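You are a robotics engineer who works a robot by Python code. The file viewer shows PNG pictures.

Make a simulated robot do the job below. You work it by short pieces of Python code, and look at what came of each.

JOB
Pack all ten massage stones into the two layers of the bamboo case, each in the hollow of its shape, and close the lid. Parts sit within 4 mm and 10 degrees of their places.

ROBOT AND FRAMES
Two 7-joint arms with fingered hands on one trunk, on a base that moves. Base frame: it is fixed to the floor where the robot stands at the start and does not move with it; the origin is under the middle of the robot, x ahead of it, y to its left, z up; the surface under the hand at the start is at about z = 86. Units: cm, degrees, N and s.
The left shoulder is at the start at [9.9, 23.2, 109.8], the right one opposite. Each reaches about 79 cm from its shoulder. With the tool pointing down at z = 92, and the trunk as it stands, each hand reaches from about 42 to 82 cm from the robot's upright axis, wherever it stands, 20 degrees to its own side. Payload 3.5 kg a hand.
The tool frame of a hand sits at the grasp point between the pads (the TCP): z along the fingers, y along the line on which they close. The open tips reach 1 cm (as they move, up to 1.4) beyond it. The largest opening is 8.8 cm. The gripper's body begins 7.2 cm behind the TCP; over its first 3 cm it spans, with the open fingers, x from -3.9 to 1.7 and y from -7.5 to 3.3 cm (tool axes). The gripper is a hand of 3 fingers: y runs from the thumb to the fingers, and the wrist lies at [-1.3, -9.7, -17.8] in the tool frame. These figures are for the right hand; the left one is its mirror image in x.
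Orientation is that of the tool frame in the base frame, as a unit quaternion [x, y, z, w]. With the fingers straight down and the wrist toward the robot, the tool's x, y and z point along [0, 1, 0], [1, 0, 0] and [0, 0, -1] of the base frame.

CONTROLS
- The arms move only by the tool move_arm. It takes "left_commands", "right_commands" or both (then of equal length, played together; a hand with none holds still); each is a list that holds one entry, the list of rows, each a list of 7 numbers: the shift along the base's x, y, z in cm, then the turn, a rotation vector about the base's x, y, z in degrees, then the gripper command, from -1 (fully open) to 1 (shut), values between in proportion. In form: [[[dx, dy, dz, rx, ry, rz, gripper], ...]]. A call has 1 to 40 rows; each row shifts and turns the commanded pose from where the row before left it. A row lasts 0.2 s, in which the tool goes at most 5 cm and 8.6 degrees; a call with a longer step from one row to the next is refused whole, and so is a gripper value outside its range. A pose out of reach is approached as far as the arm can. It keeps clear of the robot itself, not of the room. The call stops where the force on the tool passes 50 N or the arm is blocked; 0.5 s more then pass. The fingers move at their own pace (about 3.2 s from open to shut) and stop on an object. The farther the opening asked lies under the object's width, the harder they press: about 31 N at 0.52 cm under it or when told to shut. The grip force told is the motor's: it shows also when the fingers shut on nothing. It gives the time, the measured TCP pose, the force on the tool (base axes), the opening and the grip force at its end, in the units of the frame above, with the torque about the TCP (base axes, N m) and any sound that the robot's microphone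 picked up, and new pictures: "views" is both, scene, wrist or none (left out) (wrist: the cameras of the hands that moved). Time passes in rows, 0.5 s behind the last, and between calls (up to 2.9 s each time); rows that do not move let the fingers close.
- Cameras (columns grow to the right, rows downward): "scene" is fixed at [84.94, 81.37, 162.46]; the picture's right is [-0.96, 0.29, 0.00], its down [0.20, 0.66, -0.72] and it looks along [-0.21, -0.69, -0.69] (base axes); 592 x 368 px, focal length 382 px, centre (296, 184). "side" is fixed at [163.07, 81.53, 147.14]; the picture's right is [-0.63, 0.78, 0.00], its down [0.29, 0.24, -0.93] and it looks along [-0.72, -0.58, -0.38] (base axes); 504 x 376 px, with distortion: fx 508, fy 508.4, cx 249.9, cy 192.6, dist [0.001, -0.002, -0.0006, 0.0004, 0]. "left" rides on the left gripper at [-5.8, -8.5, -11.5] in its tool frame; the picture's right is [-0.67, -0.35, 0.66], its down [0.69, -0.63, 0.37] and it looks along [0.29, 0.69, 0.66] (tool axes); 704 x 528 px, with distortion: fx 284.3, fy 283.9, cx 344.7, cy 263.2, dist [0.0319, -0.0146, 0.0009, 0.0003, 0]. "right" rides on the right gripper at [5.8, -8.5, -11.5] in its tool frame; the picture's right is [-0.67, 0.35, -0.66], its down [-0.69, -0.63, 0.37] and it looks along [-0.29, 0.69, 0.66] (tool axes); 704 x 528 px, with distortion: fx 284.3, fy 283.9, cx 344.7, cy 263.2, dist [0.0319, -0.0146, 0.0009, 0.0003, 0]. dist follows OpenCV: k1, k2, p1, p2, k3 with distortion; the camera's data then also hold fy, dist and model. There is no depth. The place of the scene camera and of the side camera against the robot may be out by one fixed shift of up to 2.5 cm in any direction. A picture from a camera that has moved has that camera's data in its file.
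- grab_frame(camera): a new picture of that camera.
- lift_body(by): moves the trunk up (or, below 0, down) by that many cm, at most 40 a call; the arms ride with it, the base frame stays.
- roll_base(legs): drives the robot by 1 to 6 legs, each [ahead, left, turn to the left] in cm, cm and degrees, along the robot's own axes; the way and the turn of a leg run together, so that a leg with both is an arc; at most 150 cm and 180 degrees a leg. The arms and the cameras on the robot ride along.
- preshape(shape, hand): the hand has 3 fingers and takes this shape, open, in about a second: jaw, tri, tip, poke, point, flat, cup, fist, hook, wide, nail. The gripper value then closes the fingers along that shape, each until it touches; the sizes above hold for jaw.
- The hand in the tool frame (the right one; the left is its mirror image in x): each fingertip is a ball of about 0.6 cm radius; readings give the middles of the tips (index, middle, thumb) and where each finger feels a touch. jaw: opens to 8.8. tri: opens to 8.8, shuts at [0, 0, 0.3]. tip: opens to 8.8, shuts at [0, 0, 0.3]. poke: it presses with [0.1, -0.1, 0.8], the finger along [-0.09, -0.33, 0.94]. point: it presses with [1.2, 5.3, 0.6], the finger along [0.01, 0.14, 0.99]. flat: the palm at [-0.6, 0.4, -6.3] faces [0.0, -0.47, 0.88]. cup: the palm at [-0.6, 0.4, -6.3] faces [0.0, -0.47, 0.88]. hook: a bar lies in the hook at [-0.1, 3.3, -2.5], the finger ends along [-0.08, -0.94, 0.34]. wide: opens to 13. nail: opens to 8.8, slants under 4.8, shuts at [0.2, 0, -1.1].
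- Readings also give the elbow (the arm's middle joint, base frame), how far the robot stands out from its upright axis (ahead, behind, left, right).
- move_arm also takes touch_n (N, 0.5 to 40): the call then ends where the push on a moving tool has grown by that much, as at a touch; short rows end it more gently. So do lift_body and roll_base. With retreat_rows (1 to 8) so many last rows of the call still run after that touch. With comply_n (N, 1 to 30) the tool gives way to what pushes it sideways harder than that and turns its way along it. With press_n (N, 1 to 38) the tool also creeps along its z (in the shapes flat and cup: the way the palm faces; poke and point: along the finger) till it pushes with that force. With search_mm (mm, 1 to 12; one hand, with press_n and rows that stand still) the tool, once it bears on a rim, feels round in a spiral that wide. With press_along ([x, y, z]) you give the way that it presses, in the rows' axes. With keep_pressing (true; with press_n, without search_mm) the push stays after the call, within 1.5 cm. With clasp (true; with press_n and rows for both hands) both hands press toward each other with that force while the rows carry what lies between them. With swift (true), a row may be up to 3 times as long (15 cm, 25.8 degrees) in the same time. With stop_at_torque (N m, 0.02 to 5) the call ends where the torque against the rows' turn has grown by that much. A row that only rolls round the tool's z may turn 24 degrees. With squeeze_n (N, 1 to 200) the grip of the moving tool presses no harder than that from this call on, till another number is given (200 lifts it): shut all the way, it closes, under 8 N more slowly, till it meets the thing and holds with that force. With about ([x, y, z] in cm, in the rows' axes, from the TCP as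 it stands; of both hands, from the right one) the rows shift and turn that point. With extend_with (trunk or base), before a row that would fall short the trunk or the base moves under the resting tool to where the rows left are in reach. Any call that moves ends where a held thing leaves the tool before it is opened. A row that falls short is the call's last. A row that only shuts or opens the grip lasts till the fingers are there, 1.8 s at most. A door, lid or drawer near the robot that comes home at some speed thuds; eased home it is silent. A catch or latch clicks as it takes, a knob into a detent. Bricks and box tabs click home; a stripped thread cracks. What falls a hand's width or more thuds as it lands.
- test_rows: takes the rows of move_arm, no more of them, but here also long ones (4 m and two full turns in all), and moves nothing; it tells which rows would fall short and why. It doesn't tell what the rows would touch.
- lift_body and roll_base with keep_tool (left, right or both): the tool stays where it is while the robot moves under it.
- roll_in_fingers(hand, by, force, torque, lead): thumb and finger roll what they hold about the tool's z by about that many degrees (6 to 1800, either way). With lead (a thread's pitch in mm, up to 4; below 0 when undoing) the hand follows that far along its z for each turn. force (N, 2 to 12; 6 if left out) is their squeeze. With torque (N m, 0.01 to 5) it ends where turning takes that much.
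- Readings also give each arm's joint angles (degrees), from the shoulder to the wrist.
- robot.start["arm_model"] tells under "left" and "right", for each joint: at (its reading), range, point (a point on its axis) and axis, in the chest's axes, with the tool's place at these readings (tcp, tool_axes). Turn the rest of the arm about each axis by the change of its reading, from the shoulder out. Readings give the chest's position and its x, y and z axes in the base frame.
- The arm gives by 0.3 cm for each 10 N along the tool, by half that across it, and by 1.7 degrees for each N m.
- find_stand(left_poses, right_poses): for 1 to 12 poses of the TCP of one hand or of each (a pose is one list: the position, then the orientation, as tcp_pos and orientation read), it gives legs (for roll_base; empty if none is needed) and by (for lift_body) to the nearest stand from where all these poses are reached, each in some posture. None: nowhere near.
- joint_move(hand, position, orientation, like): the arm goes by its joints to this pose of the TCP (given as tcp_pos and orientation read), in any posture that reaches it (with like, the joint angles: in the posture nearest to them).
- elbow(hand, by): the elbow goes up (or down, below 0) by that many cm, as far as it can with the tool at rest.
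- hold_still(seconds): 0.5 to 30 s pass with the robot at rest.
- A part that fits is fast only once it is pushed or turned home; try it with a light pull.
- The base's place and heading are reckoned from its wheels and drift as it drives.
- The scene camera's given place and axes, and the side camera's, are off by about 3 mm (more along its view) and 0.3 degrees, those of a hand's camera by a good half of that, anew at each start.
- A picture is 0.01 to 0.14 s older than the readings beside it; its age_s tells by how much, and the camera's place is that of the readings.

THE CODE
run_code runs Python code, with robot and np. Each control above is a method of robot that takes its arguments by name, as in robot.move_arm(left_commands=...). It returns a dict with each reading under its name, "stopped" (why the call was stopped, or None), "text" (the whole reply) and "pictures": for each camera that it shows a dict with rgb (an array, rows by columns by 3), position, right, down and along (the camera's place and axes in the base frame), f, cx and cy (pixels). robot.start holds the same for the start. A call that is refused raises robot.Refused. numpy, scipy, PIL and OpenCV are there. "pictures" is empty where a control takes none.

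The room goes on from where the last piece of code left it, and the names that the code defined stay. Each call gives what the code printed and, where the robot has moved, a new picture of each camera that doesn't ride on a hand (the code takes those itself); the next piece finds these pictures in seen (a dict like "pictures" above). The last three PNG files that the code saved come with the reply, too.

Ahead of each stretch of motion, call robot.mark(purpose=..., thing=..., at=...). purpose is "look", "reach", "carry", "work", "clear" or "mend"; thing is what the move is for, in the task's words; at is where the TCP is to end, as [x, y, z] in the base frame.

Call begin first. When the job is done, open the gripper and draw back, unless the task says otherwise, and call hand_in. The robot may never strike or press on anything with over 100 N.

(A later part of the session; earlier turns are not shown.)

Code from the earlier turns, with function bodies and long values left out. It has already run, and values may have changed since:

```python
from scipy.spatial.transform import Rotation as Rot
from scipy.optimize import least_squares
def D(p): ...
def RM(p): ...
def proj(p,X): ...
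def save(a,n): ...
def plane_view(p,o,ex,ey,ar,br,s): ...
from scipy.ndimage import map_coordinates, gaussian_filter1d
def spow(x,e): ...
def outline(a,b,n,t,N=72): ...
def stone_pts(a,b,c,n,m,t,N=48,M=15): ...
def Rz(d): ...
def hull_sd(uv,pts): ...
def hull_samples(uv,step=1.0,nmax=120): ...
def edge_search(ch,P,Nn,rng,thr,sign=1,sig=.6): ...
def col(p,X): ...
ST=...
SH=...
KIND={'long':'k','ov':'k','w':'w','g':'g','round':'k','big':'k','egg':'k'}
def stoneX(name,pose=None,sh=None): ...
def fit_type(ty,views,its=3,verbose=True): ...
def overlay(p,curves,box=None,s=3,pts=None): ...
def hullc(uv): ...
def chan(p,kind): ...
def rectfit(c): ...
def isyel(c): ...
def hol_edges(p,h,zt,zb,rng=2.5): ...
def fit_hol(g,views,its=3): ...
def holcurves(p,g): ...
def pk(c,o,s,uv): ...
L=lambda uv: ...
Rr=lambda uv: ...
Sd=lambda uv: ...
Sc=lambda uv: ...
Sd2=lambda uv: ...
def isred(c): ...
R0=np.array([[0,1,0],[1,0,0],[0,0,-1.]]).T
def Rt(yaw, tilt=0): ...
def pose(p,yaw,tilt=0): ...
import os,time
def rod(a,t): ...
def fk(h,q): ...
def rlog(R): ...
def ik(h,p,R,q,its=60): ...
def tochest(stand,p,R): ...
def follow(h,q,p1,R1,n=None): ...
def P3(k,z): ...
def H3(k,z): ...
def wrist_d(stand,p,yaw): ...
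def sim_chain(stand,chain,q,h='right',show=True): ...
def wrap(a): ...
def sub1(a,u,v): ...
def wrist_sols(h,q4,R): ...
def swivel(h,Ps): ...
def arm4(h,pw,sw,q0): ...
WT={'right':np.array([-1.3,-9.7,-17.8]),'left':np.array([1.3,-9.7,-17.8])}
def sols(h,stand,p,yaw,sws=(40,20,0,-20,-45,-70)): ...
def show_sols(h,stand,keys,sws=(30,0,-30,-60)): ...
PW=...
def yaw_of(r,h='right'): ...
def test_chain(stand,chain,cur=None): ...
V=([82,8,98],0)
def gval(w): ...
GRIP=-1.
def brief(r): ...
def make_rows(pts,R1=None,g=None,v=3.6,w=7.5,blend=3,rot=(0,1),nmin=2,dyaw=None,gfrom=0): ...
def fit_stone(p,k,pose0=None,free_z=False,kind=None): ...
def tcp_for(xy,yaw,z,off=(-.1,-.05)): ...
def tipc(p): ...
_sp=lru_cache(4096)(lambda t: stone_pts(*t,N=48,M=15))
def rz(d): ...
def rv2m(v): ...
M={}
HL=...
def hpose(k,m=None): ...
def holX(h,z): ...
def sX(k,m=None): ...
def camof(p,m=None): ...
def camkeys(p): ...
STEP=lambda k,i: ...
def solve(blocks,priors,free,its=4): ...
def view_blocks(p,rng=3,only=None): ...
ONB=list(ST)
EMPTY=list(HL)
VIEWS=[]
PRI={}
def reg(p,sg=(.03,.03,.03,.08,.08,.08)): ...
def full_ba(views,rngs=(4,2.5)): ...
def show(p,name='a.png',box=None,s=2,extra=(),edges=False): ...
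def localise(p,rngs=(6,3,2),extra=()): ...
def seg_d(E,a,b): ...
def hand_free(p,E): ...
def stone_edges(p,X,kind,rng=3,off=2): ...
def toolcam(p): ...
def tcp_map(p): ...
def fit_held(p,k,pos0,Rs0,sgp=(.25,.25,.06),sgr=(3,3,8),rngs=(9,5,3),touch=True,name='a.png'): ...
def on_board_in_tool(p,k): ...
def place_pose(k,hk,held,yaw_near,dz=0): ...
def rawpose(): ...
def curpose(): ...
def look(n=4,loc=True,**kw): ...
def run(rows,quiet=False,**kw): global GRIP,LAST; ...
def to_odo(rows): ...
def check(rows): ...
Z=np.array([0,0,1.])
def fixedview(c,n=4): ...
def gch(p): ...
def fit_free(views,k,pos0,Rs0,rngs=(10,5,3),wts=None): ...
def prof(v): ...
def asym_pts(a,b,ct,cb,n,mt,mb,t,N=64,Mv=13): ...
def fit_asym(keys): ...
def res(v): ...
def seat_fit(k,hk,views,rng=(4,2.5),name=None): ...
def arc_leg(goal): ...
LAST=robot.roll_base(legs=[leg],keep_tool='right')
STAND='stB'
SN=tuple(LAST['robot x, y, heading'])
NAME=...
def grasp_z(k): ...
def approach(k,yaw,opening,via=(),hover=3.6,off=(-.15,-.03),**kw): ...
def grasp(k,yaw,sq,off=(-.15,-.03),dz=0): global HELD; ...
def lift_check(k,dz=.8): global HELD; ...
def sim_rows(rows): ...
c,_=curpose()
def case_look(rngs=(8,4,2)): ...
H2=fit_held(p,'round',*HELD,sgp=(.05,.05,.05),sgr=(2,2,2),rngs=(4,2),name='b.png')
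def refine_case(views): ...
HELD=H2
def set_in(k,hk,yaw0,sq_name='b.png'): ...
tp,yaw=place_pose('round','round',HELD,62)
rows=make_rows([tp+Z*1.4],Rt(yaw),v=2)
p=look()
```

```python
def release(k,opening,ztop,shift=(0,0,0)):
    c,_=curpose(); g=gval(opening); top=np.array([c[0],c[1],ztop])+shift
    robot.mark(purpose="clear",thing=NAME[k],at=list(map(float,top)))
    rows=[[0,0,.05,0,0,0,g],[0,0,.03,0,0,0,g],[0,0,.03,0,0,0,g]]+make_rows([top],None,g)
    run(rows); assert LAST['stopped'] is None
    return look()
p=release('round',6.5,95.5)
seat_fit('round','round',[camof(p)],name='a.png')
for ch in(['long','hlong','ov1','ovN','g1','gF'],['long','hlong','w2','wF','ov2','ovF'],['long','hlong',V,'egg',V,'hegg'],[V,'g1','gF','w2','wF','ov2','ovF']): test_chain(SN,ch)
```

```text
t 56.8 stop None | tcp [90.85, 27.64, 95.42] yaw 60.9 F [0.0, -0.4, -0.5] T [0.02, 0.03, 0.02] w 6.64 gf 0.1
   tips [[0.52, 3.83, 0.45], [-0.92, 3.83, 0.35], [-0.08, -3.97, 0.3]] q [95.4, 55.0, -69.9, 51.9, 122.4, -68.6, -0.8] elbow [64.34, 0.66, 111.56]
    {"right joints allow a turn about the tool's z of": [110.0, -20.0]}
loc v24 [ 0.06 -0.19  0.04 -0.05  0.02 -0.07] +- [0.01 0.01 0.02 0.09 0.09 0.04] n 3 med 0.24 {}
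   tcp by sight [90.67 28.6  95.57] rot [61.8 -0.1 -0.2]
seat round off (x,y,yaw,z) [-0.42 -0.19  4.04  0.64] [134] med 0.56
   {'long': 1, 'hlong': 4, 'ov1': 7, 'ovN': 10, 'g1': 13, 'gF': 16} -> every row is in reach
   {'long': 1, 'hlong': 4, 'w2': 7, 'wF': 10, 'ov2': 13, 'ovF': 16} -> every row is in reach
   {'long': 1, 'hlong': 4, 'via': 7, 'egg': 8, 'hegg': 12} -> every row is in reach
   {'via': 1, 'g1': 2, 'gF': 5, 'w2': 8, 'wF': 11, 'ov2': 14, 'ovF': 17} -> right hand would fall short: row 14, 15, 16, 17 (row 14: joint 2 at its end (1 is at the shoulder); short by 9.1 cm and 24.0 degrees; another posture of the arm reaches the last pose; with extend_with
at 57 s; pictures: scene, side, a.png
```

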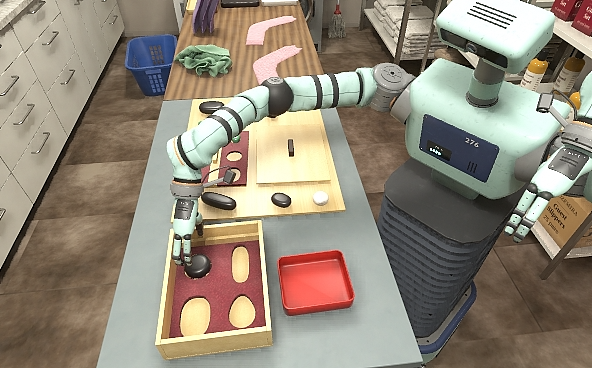

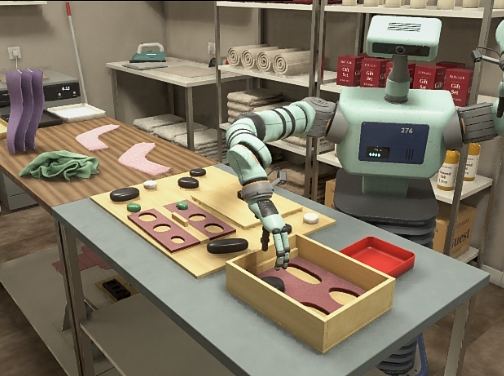

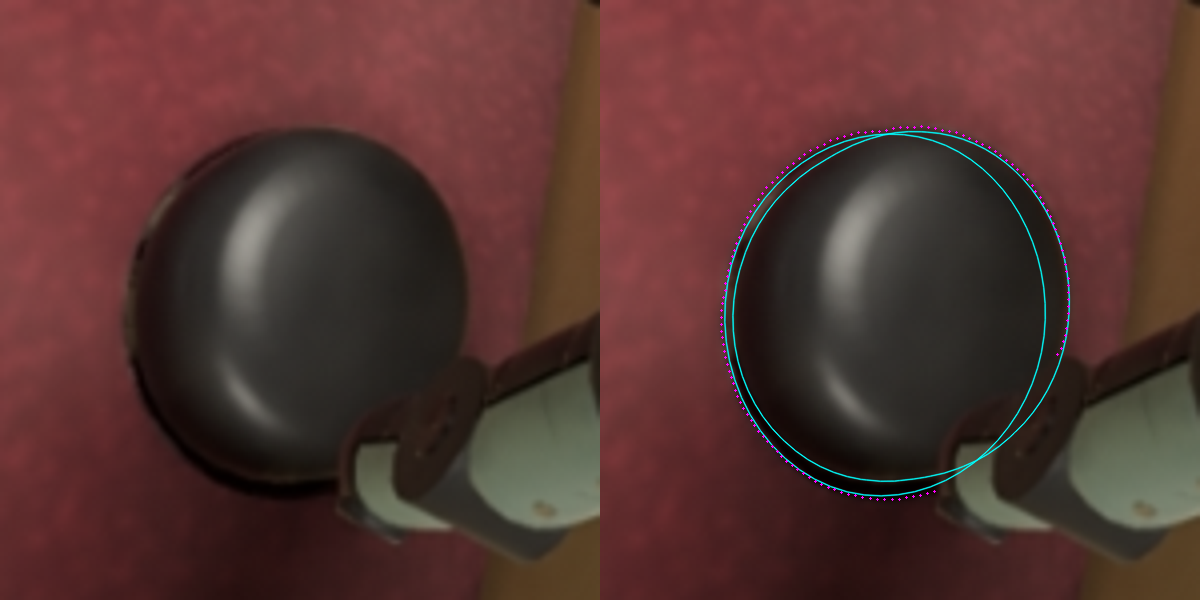

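```python
M['cg']=np.array([10.33,13.3,9.53,12.5,5.22,11.7,2.0])  # outer x,y; inner x,y; rim over felt; ledge y; ledge over felt
M['tg']=np.array([9.2,12.2,1.2,.5,3.45,1.55])  # half x,y; strip; handle half x,y; handle height
M['lid']=np.array([59.3,-4.43,-13.1,88.24]); M['lg']=np.array([10.3,13.3,.6,2.95,2.3])
def segs(obj,m):
    S_=[]
    if obj=='case':
        ox,oy,ix,iy,zr,ly,lz=m['cg']
        for s in(1,-1):
            S_+=[((s*ox,-oy,zr),(s*ox,oy,zr)),((-ox,s*oy,zr),(ox,s*oy,zr)),((s*ix,-iy,zr),(s*ix,iy,zr)),((-ix,s*iy,zr),(ix,s*iy,zr)),((s*ix,-ly,0),(s*ix,ly,0)),((-ix,s*ly,0),(ix,s*ly,0)),((-ix,s*ly,lz),(ix,s*ly,lz))]
    elif obj=='tray':
        x,y,st,hx,hy,hz=m['tg']
        for s in(1,-1):
            S_+=[((s*x,-y,0),(s*x,y,0)),((s*st,-y,0),(s*st,y,0)),((s*st,y,0),(s*x,y,0)),((s*st,-y,0),(s*x,-y,0))]
    else:
        x,y,hx,hy,hz=m['lg']
        for s in(1,-1): S_+=[((s*x,-y,0),(s*x,y,0)),((-x,s*y,0),(x,s*y,0))]
    return np.array(S_)
GK={'case':'cg','tray':'tg','lid':'lg'}
def o2w(obj,X,m=None):
    c=(m or M)[obj]; return X@rz(c[2]).T+[c[0],c[1],c[3]]
def w2o(obj,X):
    c=M[obj]; return (X-[c[0],c[1],c[3]])@rz(c[2])
def boxes(obj):
    if obj=='case':
        ox,oy,ix,iy,zr,ly,lz=M['cg']
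        return [((ix,-oy,-1.5),(ox,oy,zr)),((-ox,-oy,-1.5),(-ix,oy,zr)),((-ox,iy,-1.5),(ox,oy,zr)),((-ox,-oy,-1.5),(ox,-iy,zr)),((-ix,ly,0),(ix,iy,lz)),((-ix,-iy,0),(ix,-ly,lz))]
    if obj=='tray': hx,hy,hz=M['tg'][3:]
    else: hx,hy,hz=M['lg'][2:]
    return [((-hx-.2,-hy-.2,0),(hx+.2,hy+.2,hz+.2))]
def occluded(o,X,bxs):
    d=o-X; oc=np.zeros(len(X),bool)
    for lo,hi in bxs:
        t1=(np.array(lo)+.03-X)/d; t2=(np.array(hi)-.03-X)/d; a=np.minimum(t1,t2).max(1); b=np.maximum(t1,t2).min(1)
        oc|=(a<b)&(b>0)&(a<1)
    return oc
def seatX(hk):
    h,zt,zf=hpose(hk); sh=M['sh_'+HL[hk][4]]; return _sp(tuple(sh))@rz(h[2]).T+[h[0],h[1],zf+sh[2]]
def col_edge(p,P,Nn,rng,thr):
    s=np.arange(-rng-1,rng+1.01,.25); X=P[:,None,:]+s[None,:,None]*Nn[:,None,:]; T=np.c_[-Nn[:,1],Nn[:,0]]
    Y=chan(p,'k'); v=np.mean([map_coordinates(Y,[X[...,1]+o*T[:,1:2],X[...,0]+o*T[:,0:1]],order=1,mode='nearest') for o in(-1.5,0,1.5)],0)
    g=np.abs(gaussian_filter1d(v,2.6,axis=1,order=1)*4); pk_=(g>=np.roll(g,1,1))&(g>=np.roll(g,-1,1))&(g>thr)&(g>.3*g.max(1,keepdims=True)); pk_[:,:4]=False; pk_[:,-4:]=False
    sc=np.where(pk_,np.abs(s)[None],1e3); i=sc.argmin(1); ok=sc.min(1)<100
    E=P+s[i][:,None]*Nn; H,W=Y.shape
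    return E,ok&(E[:,0]>3)&(E[:,0]<W-4)&(E[:,1]>3)&(E[:,1]<H-4)
def line_block(p,obj,rng,mask=None):
    q=camof(p); Sg=segs(obj,M); ts=np.linspace(.04,.96,16)
    ii=np.repeat(np.arange(len(Sg)),len(ts)); tt=np.tile(ts,len(Sg))
    loc=lambda Sg,dt=0: Sg[ii,0]*(1-tt-dt)[:,None]+Sg[ii,1]*(tt+dt)[:,None]
    X=loc(Sg); Xw=o2w(obj,X); Pp=proj(q,Xw); T=proj(q,o2w(obj,loc(Sg,.002)))-Pp; T/=np.linalg.norm(T,axis=1,keepdims=True)+1e-12; Nn=np.c_[T[:,1],-T[:,0]]
    E,ok=col_edge(q,Pp,Nn,rng,3.5); ok&=~occluded(w2o(obj,q['position']),X,boxes(obj)); ok&=hand_free(q,E)
    Xc=(Xw-q['position'])@RM(q).T; ok&=(Xc[:,2]>0)&(np.hypot(Xc[:,0],Xc[:,1])<1.55*Xc[:,2])
    obs=[sX(k) for k in p['stones']]+[seatX(k) for k in HL if k not in p['hols']]
    for Xo in obs:
        uv=proj(q,Xo)
        if uv.min()>-1500 and uv.max()<2500: ok&=hull_sd(uv,E)>4
    if p.get('heldmask') is not None: ok&=hull_sd(p['heldmask'],E)>5
    if mask is not None: ok&=mask(E,ii)
    if ok.sum()<6: return [],np.zeros((0,2))
    def f(m): return (((proj(camof(p,m),o2w(obj,loc(segs(obj,m))[ok],m))-E[ok])*Nn[ok]).sum(1))/.7
    return [(camkeys(p)+[obj,GK[obj]],f,.4)],E[ok]
_vb=view_blocks
OBJS=['case','tray','lid']
def view_blocks(p,rng=3,only=None):
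    B=_vb(p,rng,only)
    for obj in p.setdefault('objs',list(OBJS)):
        b,E=line_block(p,obj,min(rng,5)); B+=b; p['edges']=np.vstack([p['edges'],E])
    return B
def heldmask(k,H): return proj(toolcam(PW[-1]),stone_pts(*M['sh_'+ST[k][3]])@H[1].T+H[0])
for v_ in VIEWS[19:24]: v_['heldmask']=heldmask('round',HELD)
for k in('case','lay_case',STAND)+tuple('s_'+k for k in ST): PRI.pop(k,None)
PRI['he']=(np.zeros(6),(.17,)*6)
for ty in SH: PRI['hs_'+ty]=(M['hs_'+ty].copy(),(.1,.1,.05,.01))
for v_ in VIEWS[3:]: PRI[v_['id']]=(np.zeros(6),(.08,)*3+(.12,)*3)
reg.__defaults__=((.08,)*3+(.12,)*3,)
def full_ba(views,rngs=(4,2.5),pr=lambda k:k[0]!='v'):
    for rng in rngs:
        B=sum([view_blocks(p,rng if 'tcp' in p else 1.5) for p in views],[])
        free=sorted(set(sum([b[0] for b in B],[]))); sd,med=solve(B,PRI,free,3)
    for k in free:
        if pr(k): print(k,M[k].round(2),'+-',sd[k].round(2) if k in('he','zb','tray','case','cg','tg','lg','lid') else '')
    print('med',med)
t=time.time(); full_ba([v for v in VIEWS if not v.get('skip')],(4,2.5)); print(time.time()-t)
def linecurves(q,objs):
    out=[]
    for obj in objs:
        for a,b in segs(obj,M):
            X=o2w(obj,a+(b-a)*np.linspace(0,1,30)[:,None]); Xc=(X-q['position'])@RM(q).T; m=(Xc[:,2]>0)&(np.hypot(Xc[:,0],Xc[:,1])<1.65*Xc[:,2])
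            if m.sum()>1: uv=proj(q,X[m]); out.append(np.vstack([uv,uv[::-1]]))
    return out
show(VIEWS[24],'a.png',extra=linecurves(camof(VIEWS[24]),['case']),edges=True); show(VIEWS[16],'b.png',extra=linecurves(camof(VIEWS[16]),['tray','lid']),edges=True)
```

```text
case [87.49 35.05 -9.74 87.92  0.96] +- [0.08 0.05 0.09 0.11 0.01]
cg [10.41 13.43  9.52 12.55  5.3  11.73  1.85] +- [0.02 0.02 0.02 0.02 0.01 0.02 0.02]
he [-0.16  0.14 -0.05  0.14  0.03 -0.09] +- [0.06 0.06 0.1  0.03 0.03 0.06]
hs_big [4.58 3.07 2.47 0.  ] +- 
hs_egg [3.79 2.65 2.02 0.19] +- 
hs_g [ 2.16  1.5   2.32 -0.  ] +- 
hs_long [5.19 1.94 2.78 0.01] +- 
hs_ov [ 2.98  2.2   2.27 -0.01] +- 
hs_round [3.09 3.06 1.96 0.01] +- 
hs_w [ 2.33  2.34  2.   -0.01] +- 
lay_case [4.74 5.83] +- 
lay_tray [5.3 8.2] +- 
lg [10.34 13.37  0.6   2.95  2.3 ] +- [0.01 0.02 5.   5.   5.  ]
lid [ 59.31  -4.57 -13.21  88.25] +- [0.06 0.05 0.07 0.11]
s_big [ 78.54 -34.97 -16.29] +- 
s_egg [ 59.8  -27.1  106.49] +- 
s_g1 [ 82.79 -25.59 -59.86] +- 
s_g2 [ 53.64 -21.05  76.75] +- 
s_g2b [ 65.06 -22.18  77.2 ] +- 
s_long [ 83.44   9.95 -37.78] +- 
s_ov1 [ 67.64  14.17 -45.85] +- 
s_ov2 [ 50.78 -32.21 -31.8 ] +- 
s_round [ 74.98 -25.7    3.67] +- 
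s_w1 [ 57.53  16.61 -33.4 ] +- 
s_w2 [ 68.15 -35.83  -4.73] +- 
sh_big [4.34 2.86 1.33 2.51 3.88 0.  ] +- 
sh_egg [3.59 2.5  1.35 2.07 3.93 0.17] +- 
sh_g [ 1.97  1.25  1.03  2.35  3.88 -0.  ] +- 
sh_long [4.94 1.78 1.33 2.8  3.87 0.  ] +- 
sh_ov [2.77 1.97 1.03 2.31 3.85 0.  ] +- 
sh_round [2.86 2.86 1.33 2.02 3.8  0.  ] +- 
sh_w [ 2.1   2.1   1.03  1.94  3.8  -0.  ] +- 
stB [0.26 0.74 0.89] +- 
tg [ 9.28 12.31  1.28  0.5   3.45  1.55] +- [0.01 0.01 0.01 5.   5.   5.  ]
tray [ 81.2   -8.71 -13.95  88.21   0.68] +- [0.07 0.06 0.06 0.11 0.  ]
zb [87.15] +- [0.11]
med 0.2877391683582573
13.115129709243774
at 57 s; pictures: a.png, b.png
```

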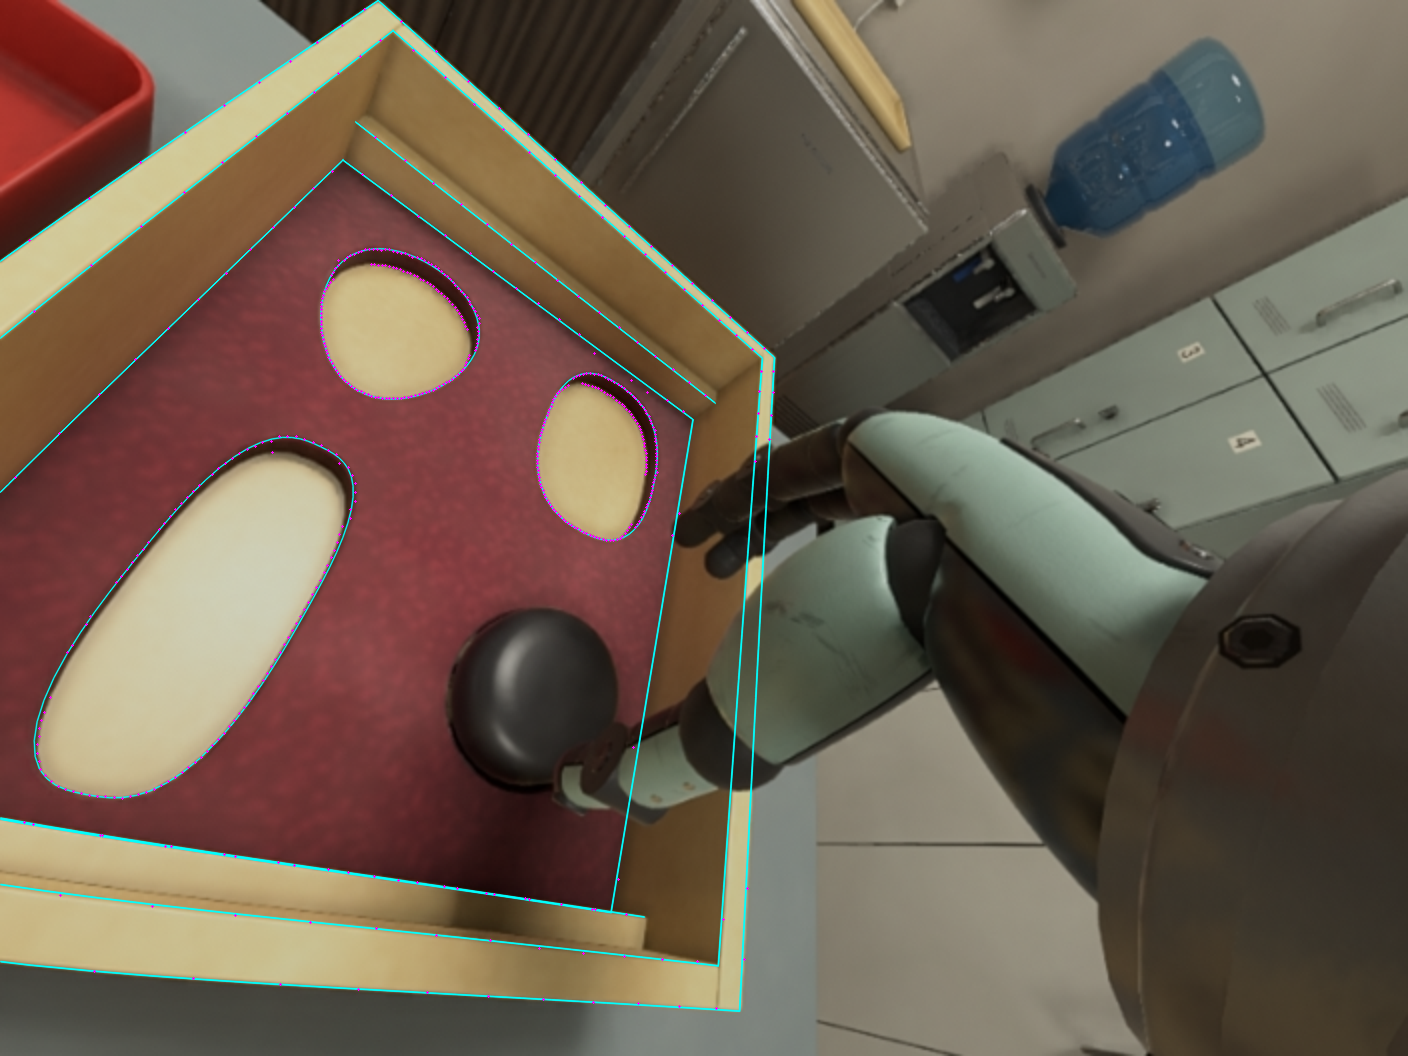

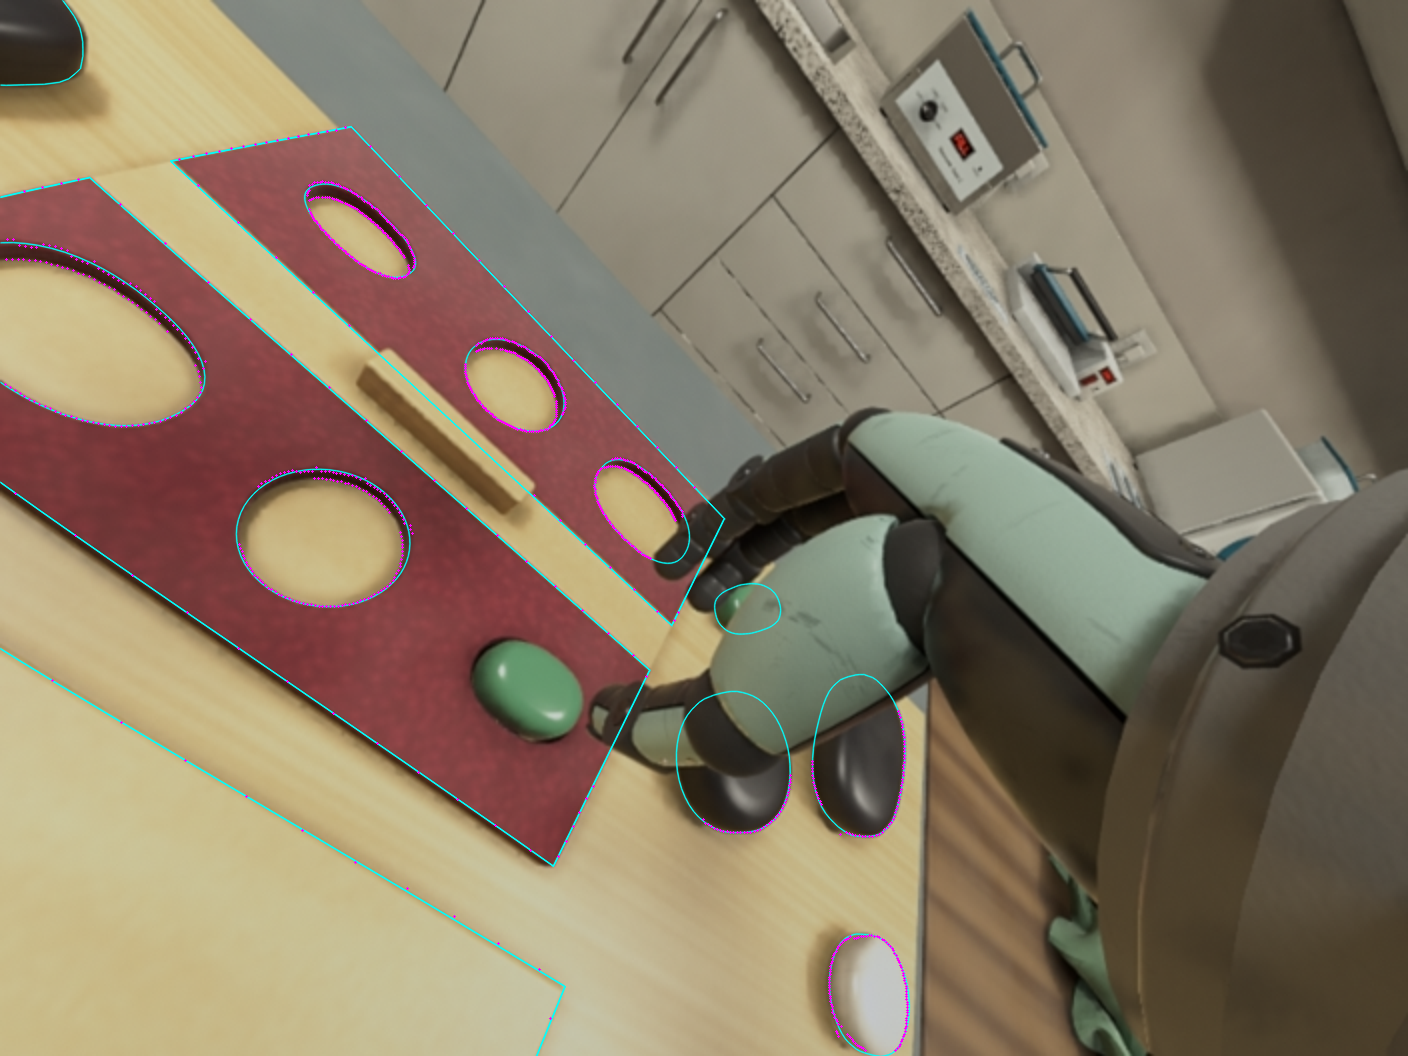

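```python
PRI['he']=(np.array([-.1,.04,-.05,0,0,0]),(.1,.04,.05,.17,.17,.17))
full_ba([v for v in VIEWS if not v.get('skip')],(2.5,),pr=lambda k:k in('he','zb','case','tray','lid','stB'))
def seat_fit(k,hk,views,rng=(4,2.5),name=None):
    ty=ST[k][3]; sh=M['sh_'+ty]; h,zt,zf=hpose(hk); X=stone_pts(*sh,N=72,M=21); v=np.zeros(3)
    W=lambda v:X@rz(h[2]+v[2]).T+[h[0]+v[0],h[1]+v[1],zf+sh[2]]
    for r_ in rng:
        Es=[]
        for q in views:
            f=q['rgb'].astype(float); ch={'k':f[...,0]-.8*f[...,1],'g':f[...,0]-f[...,1],'w':-f[...,2]}[KIND[ty]]
            w=W(v); uv=proj(q,w); Pp,Nn=hull_samples(uv,1.2,160); E,ok=edge_search(ch,Pp,Nn,r_ if 'tcp' in q else 2,3,1,.8)
            ok&=hand_free(q,E)&isred(col(q,E+3*Nn))&(hull_sd(proj(q,holX(h,zt)),Pp)>(1.5 if 'tcp' in q else .5))
            Es.append(E[ok])
        s=least_squares(lambda v:np.r_[np.concatenate([hull_sd(proj(q,W(v)),E)/1.5 for q,E in zip(views,Es)]),v[2]/6,v[:2]/.5],v,loss='soft_l1',x_scale=[.1,.1,3]); v=s.x
    print('seat',k,'off (x,y,yaw)',v.round(2),[len(E) for E in Es],'med',(np.median(np.abs(s.fun))*1.5).round(2))
    if name:
        q=views[0]; uv=proj(q,W(v)); m=uv.mean(0).astype(int); R_=int(np.ptp(uv,axis=0).max()*.5+30); box=(m[0]-R_,m[1]-R_,m[0]+R_,m[1]+R_); sc=max(2,int(600/(2*R_)))
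        save(np.hstack([overlay(q,[],box,sc),overlay(q,[hullc(proj(q,W(np.zeros(3)))),proj(q,holX(h,zt))],box,sc,Es[0])]),name)
    return v
seat_fit('round','round',[camof(VIEWS[24])])
yaw=M['s_long'][2]+90
approach('long',yaw,5.0,via=[[84.5,13,96.3]],blend=3)
yaw=M['s_long'][2]+90
grasp('long',yaw,8,dz=.05)
```

```text
case [87.44 35.05 -9.74 87.94  0.96] +- [0.07 0.05 0.09 0.06 0.01]
he [-0.15  0.07 -0.05  0.13  0.02 -0.08] +- [0.05 0.03 0.05 0.03 0.03 0.06]
lid [ 59.25  -4.54 -13.24  88.27] +- [0.04 0.05 0.07 0.05]
stB [0.26 0.77 0.91] +- 
tray [ 81.14  -8.69 -13.95  88.23   0.68] +- [0.05 0.06 0.06 0.05 0.  ]
zb [87.17] +- [0.05]
med 0.2945297821341626
seat round off (x,y,yaw) [-0.01  0.05  0.09] [47] med 0.08
t 59.2 stop None | tcp [83.15, 9.15, 92.34] yaw 51.7 F [0.1, 0.3, 0.2] T [0.02, 0.0, 0.03] w 4.98 gf 0.1
   tips [[0.63, 3.1, 0.44], [-0.89, 3.08, 0.31], [0.07, -3.15, 0.3]] q [80.7, 94.0, -71.9, 95.6, 118.0, -52.2, 7.4] elbow [56.23, -18.03, 114.11]
    {"right joints allow a turn about the tool's z of": [140.0, -80.0]}
loc v25 [ 0.05 -0.04  0.06  0.05 -0.01 -0.06] +- [0.01 0.01 0.01 0.03 0.06 0.03] n 7 med 0.35 {'s_long': array([ 83.36,   9.96, -37.73])}
   tcp by sight [83.31 10.01 92.36] rot [52.6  0.2 -0.1]
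t 62.1 stop None | tcp [83.1, 9.22, 88.82] yaw 51.2 F [0.2, 0.4, 0.2] T [-0.03, 0.03, 0.02] w 3.06 gf 8.2
   tips [[0.47, 2.02, 0.27], [-0.88, 2.09, 0.31], [-0.03, -2.29, 0.2]] q [76.6, 92.5, -72.8, 95.9, 113.8, -45.8, 6.6] elbow [56.98, -17.93, 112.96]
    {'right_touch': [[0.52, 1.59, 0.31], [-0.9, 1.63, 0.27], [0.01, -1.89, 0.3]], "right joints allow a turn about the tool's z of": [140.0, -90.0]}
loc v26 [-0.04  0.01  0.    0.16 -0.06 -0.01] +- [0.02 0.01 0.02 0.04 0.06 0.05] n 4 med 0.34 {}
   tcp by sight [83.23 10.07 88.71] rot [52.1 -0.2  0.2]
held long pos [-0.19 -0.12  0.22] change [-0.03 -0.11  0.01  0.11 -0.36  0.78] +- [0.02 0.03 0.05 0.98 0.9  0.96] n 66 med 0.25 euler in level tool [-90.6  -0.5  -0.3]
at 62 s; pictures: scene, side, a.png
```

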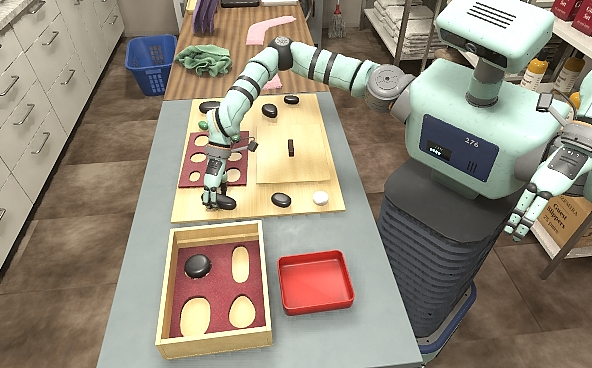

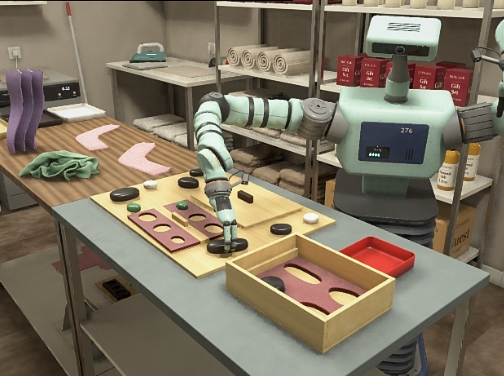

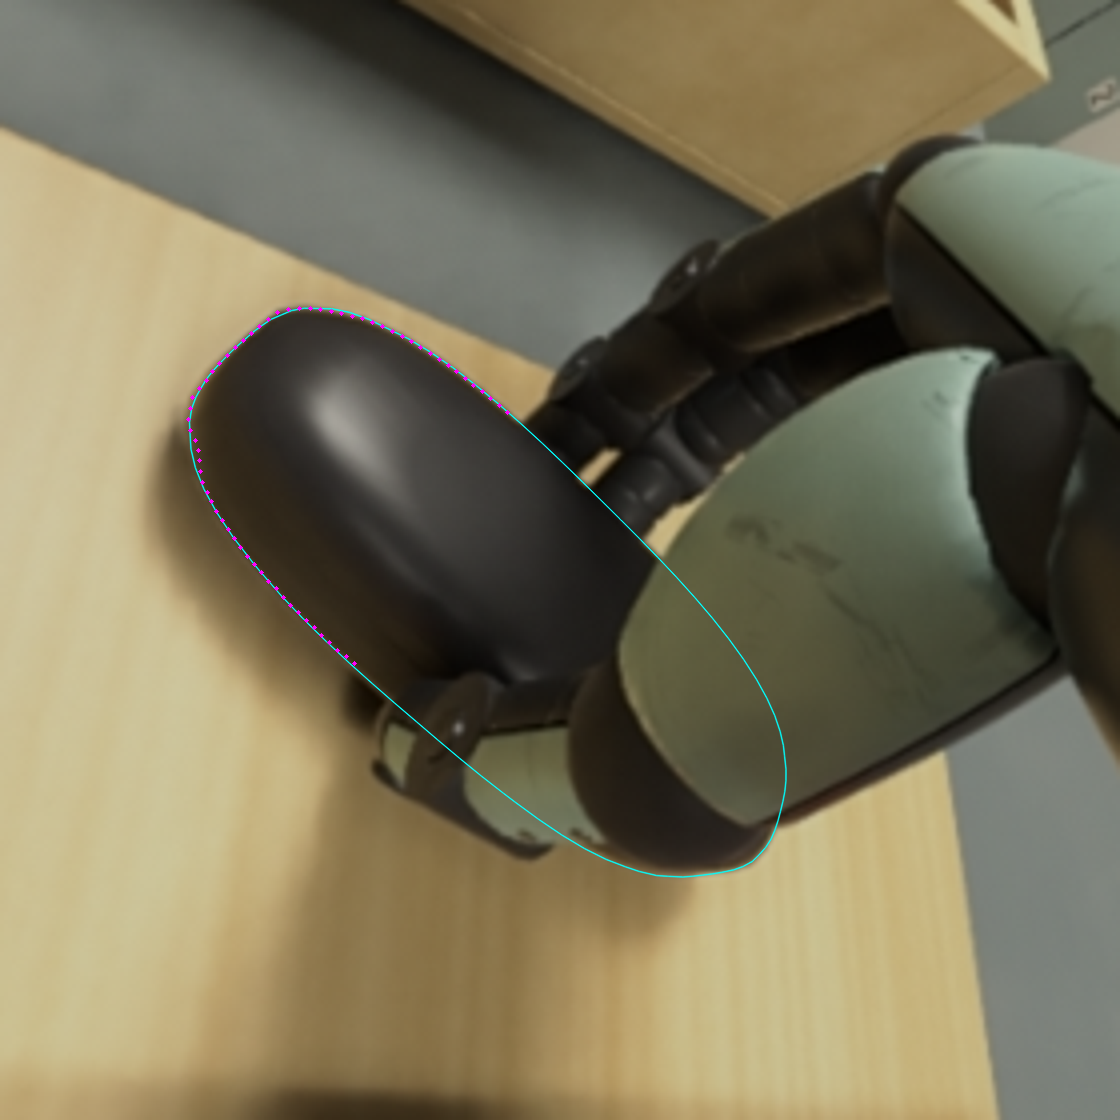

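```python
_look=look; HK=None
def look(n=4,loc=True,**kw):
    p=_look(n,False)
    if HK: p['heldmask']=heldmask(HK,HELD)
    if loc: localise(p,**kw); p['loc']=True; t,R=tcp_map(p); print('   tcp by sight',t.round(2),'rot',Rot.from_matrix(R@R0).as_euler('ZYX',degrees=True).round(1))
    return p
HK='long'
tp,yaw=place_pose('long','long',HELD,-10); c,_=curpose()
robot.mark(purpose="carry",thing=NAME['long'],at=list(map(float,tp)))
rows=make_rows([[c[0],c[1],97],[tp[0],tp[1],97],[tp[0],tp[1],94]],Rt(yaw),v=3,blend=[4,2],rot=(.15,.85)); check(rows)
run(rows); assert LAST['stopped'] is None
p=look(); show(p,'a.png',edges=True)
H2=fit_held(p,'long',*HELD,sgp=(.05,.05,.05),sgr=(2,3,2),rngs=(5,2),name='b.png')
qs=fixedview('scene'); t,R=tcp_map(p)
save(plane_view(qs,t,R[:,1],R[:,2],(-10,8),(-12,3),50),'c.png')
```

```text
t 65.9 stop None | tcp [82.18, 29.44, 93.92] yaw -10.0 F [-0.3, -0.5, -1.5] T [0.0, 0.04, -0.04] w 2.9 gf 7.7
   tips [[0.51, 2.02, 0.38], [-1.03, 1.99, 0.26], [-0.01, -2.44, 0.33]] q [106.0, 54.1, -87.1, 85.5, 96.1, -99.9, 124.9] elbow [63.72, 2.15, 115.16]
    {'right_touch': [[0.46, 1.54, 0.46], [-0.93, 1.57, 0.3], [0.02, -1.89, 0.33]], "right joints allow a turn about the tool's z of": [70.0, -140.0]}
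loc v27 [-0.01  0.05 -0.1  -0.02 -0.12 -0.01] +- [0.01 0.01 0.01 0.02 0.05 0.02] n 8 med 0.4 {}
   tcp by sight [81.96 30.34 93.98] rot [-9.1 -0.  -0. ]
held long pos [-0.2  -0.14  0.21] change [-0.   -0.03 -0.01  0.04  0.98 -0.19] +- [0.01 0.02 0.04 1.92 1.58 1.17] n 55 med 0.12 euler in level tool [-90.5   0.5  -0.4]
at 66 s; pictures: scene, side, a.png, b.png, c.png
```

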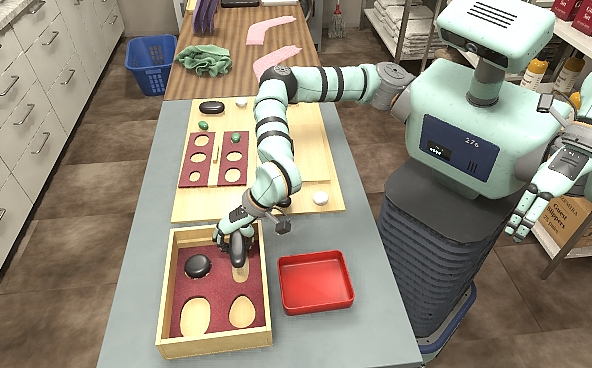

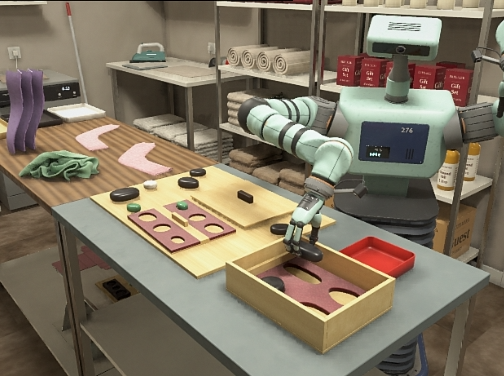

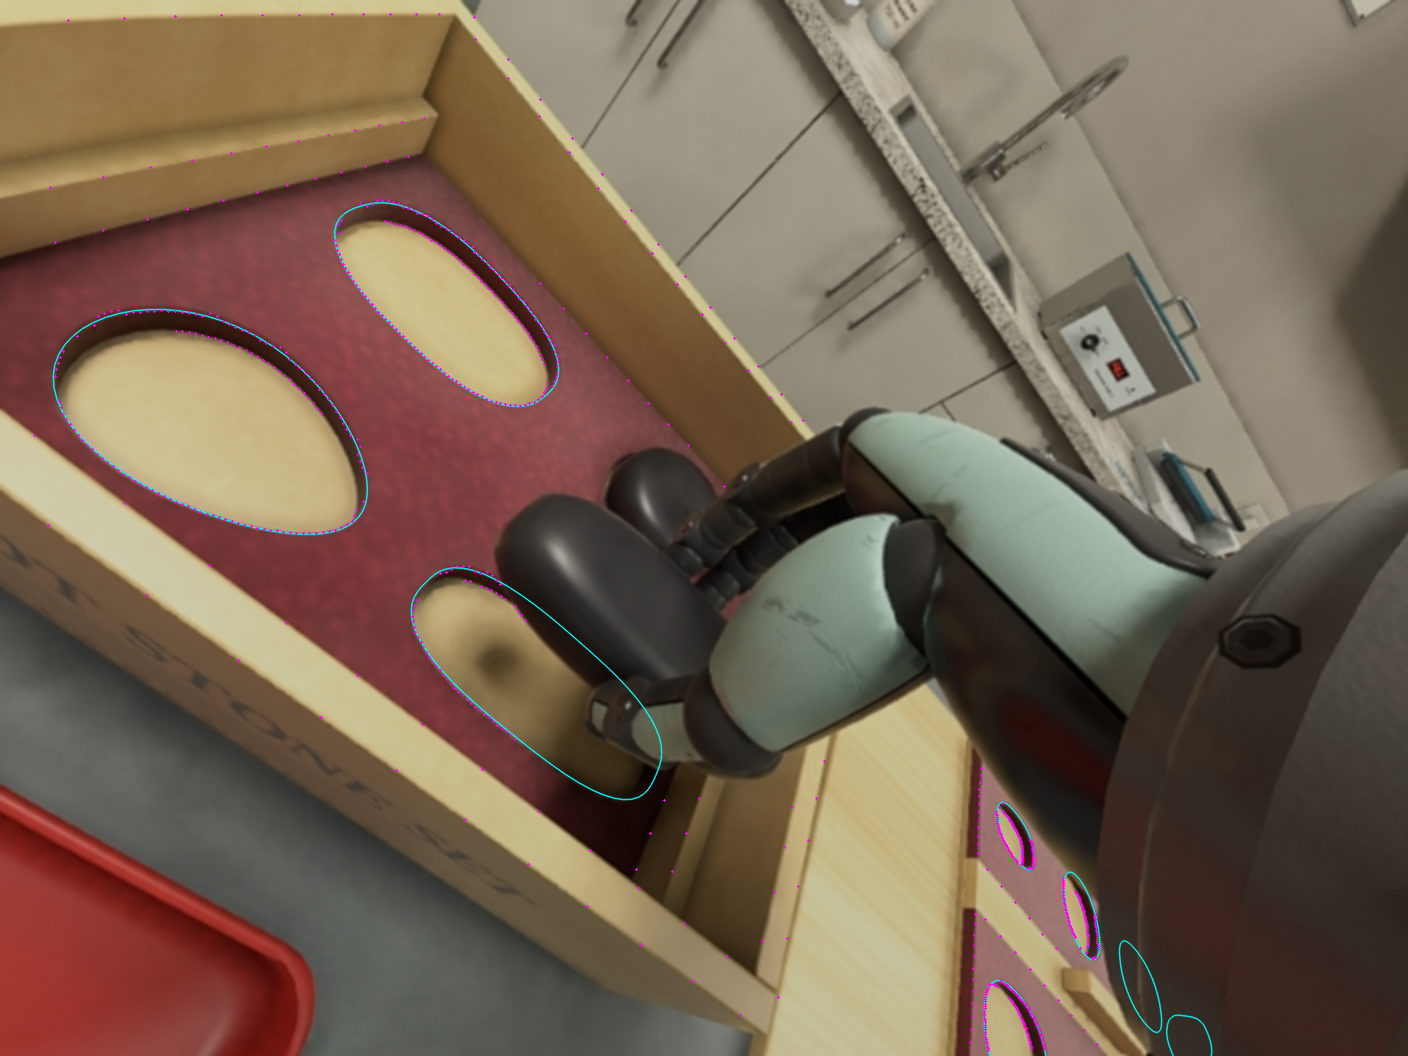

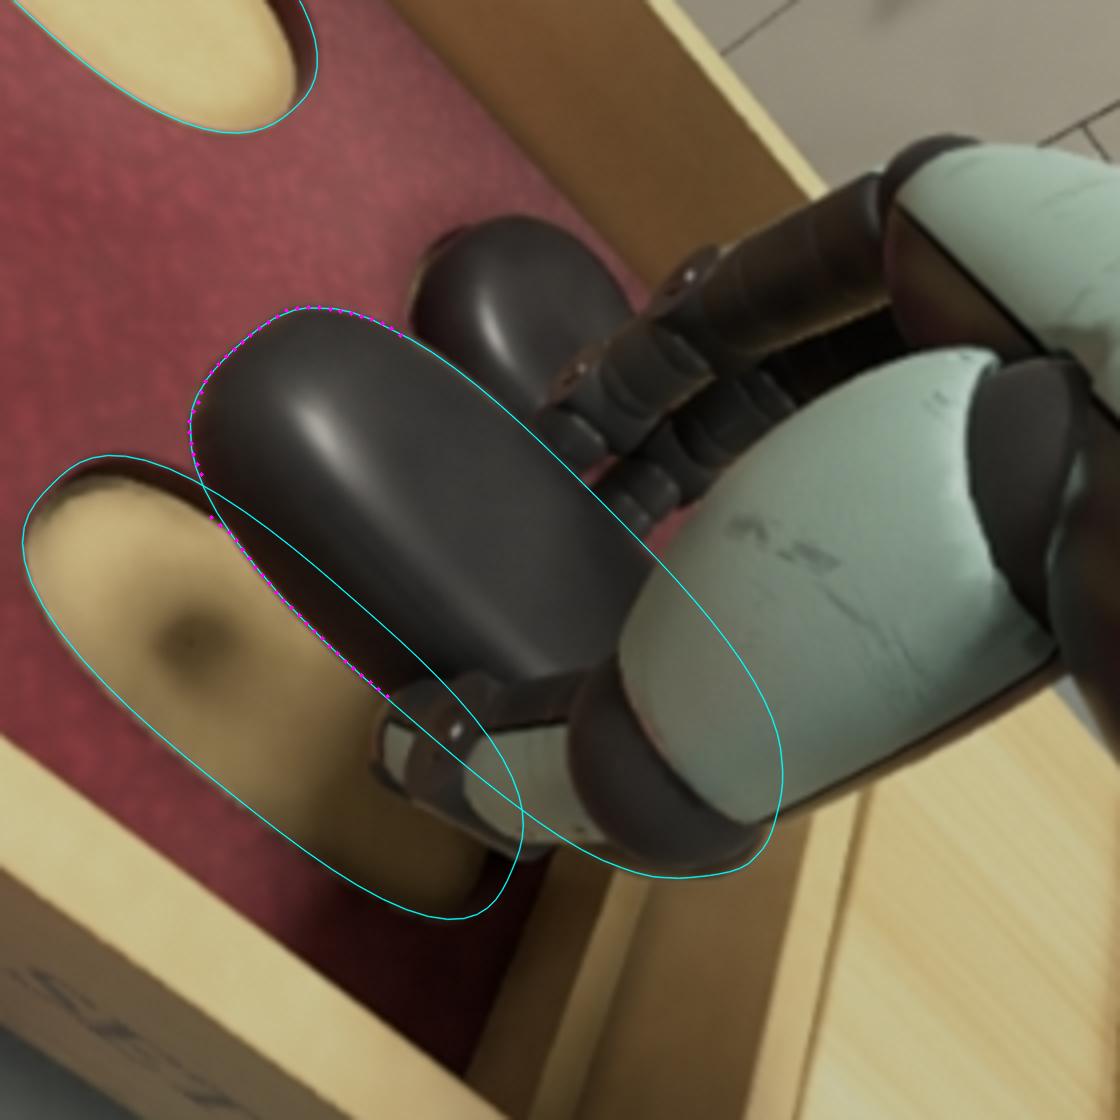

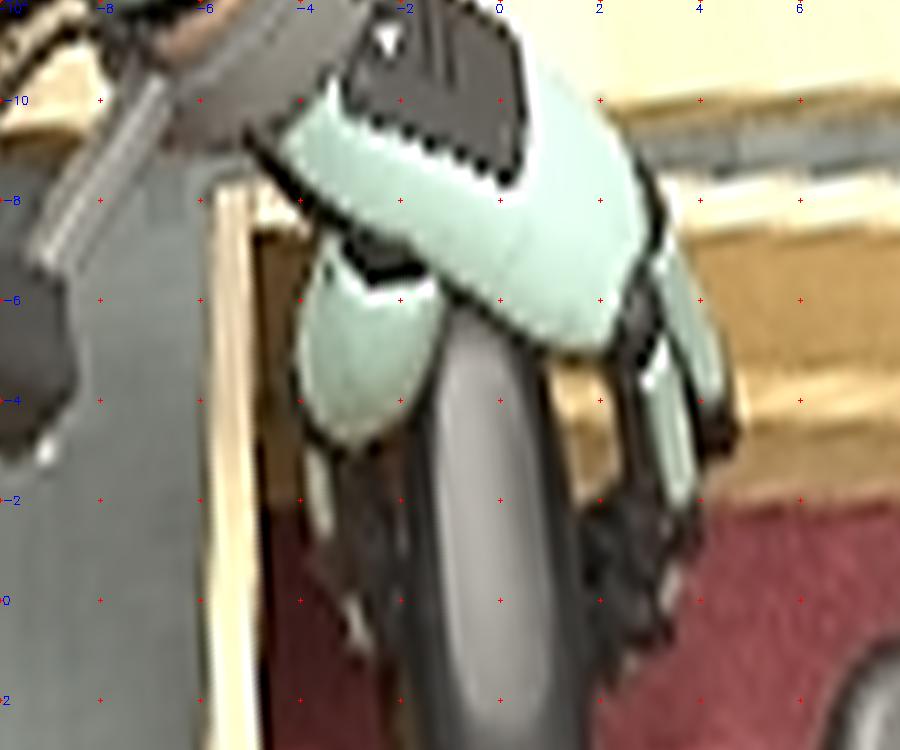

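```python
HELD=H2
def lower_and_set(k,hk,yaw0):
    tp,yaw=place_pose(k,hk,HELD,yaw0)
    rows=make_rows([tp+Z*1.4],Rt(yaw),v=2); check(rows); run(rows); assert LAST['stopped'] is None
    p=look(); show(p,'a.png',edges=True); print('err',tcp_map(p)[0]-tp)
    assert np.abs(LAST['right_force'][:2]).max()<2.5
    return set_in(k,hk,yaw0)
d=lower_and_set('long','long',-10)
assert np.abs(d[:2]).max()<.22 and d[2]<.45
HK=None; p=release('long',4.3,95.5); seat_fit('long','long',[camof(p)],name='c.png')
```

```text
t 67.3 stop None | tcp [82.19, 29.55, 89.9] yaw -10.0 F [0.8, 0.4, -0.9] T [0.0, -0.01, 0.02] w 2.9 gf 8.3
   tips [[0.51, 2.02, 0.38], [-1.03, 1.99, 0.26], [-0.01, -2.44, 0.33]] q [102.0, 52.6, -88.0, 85.5, 91.3, -96.5, 126.2] elbow [64.15, 2.45, 113.25]
    {'right_touch': [[0.52, 1.61, 0.44], [-0.87, 1.57, 0.26], [0.03, -1.88, 0.24]], "right joints allow a turn about the tool's z of": [70.0, -140.0]}
loc v28 [-0.04  0.07  0.01  0.11 -0.1  -0.09] +- [0.01 0.01 0.01 0.03 0.05 0.04] n 5 med 0.48 {}
   tcp by sight [81.91 30.35 89.93] rot [-9.1  0.  -0. ]
err [-0.05  0.08  1.41]
t 69.2 stop stopped in row 7 (right hand): the force on the tool changed by as much as was asked; the commanded pose now lies on the row's line, as far along as the tool got | tcp [82.17, 29.34, 88.82] yaw -10.6 F [-0.1, 0.0, -0.8] T [0.04, -0.02, -0.04] w 2.9 gf 8.0
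   tips [[0.51, 2.02, 0.38], [-1.03, 1.99, 0.26], [-0.01, -2.44, 0.33]] q [101.0, 52.1, -88.3, 85.2, 90.2, -96.0, 126.9] elbow [64.27, 2.76, 112.74]
    {'right_touch': [[0.56, 1.69, 0.53], [-0.89, 1.67, 0.31], [-0.05, -1.91, 0.29]], "right joints allow a turn about the tool's z of": [70.0, -140.0], 'stopped in row 7 (right hand)': "the force on the tool changed by as much as was asked; the commanded pose now lies on the row's line, as far along as the tool got"}
loc v29 [-0.09 -0.   -0.08  0.08 -0.02 -0.15] +- [0.01 0.01 0.01 0.05 0.05 0.05] n 4 med 0.58 {}
   tcp by sight [81.95 30.27 88.86] rot [-9.6  0.  -0. ]
stone minus seat [-0.   -0.01  0.34] tcp over felt 0.92
t 72.1 stop None | tcp [82.12, 29.3, 95.57] yaw -10.6 F [-0.4, -0.6, -0.8] T [0.0, 0.04, -0.03] w 4.25 gf 0.0
   tips [[0.54, 2.67, 0.4], [-0.9, 2.84, 0.29], [0.0, -2.74, 0.29]] q [107.1, 54.4, -86.0, 84.8, 98.2, -102.1, 124.6] elbow [63.49, 2.2, 116.23]
    {"right joints allow a turn about the tool's z of": [60.0, -130.0]}
loc v30 [-0.06  0.03 -0.09  0.07 -0.15 -0.02] +- [0.01 0.01 0.01 0.02 0.05 0.02] n 7 med 0.36 {}
   tcp by sight [81.97 30.22 95.64] rot [-9.6  0.  -0.1]
seat long off (x,y,yaw) [-0.02 -0.    0.32] [48] med 0.1
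at 72 s; pictures: scene, side, a.png, b.png, c.png
```

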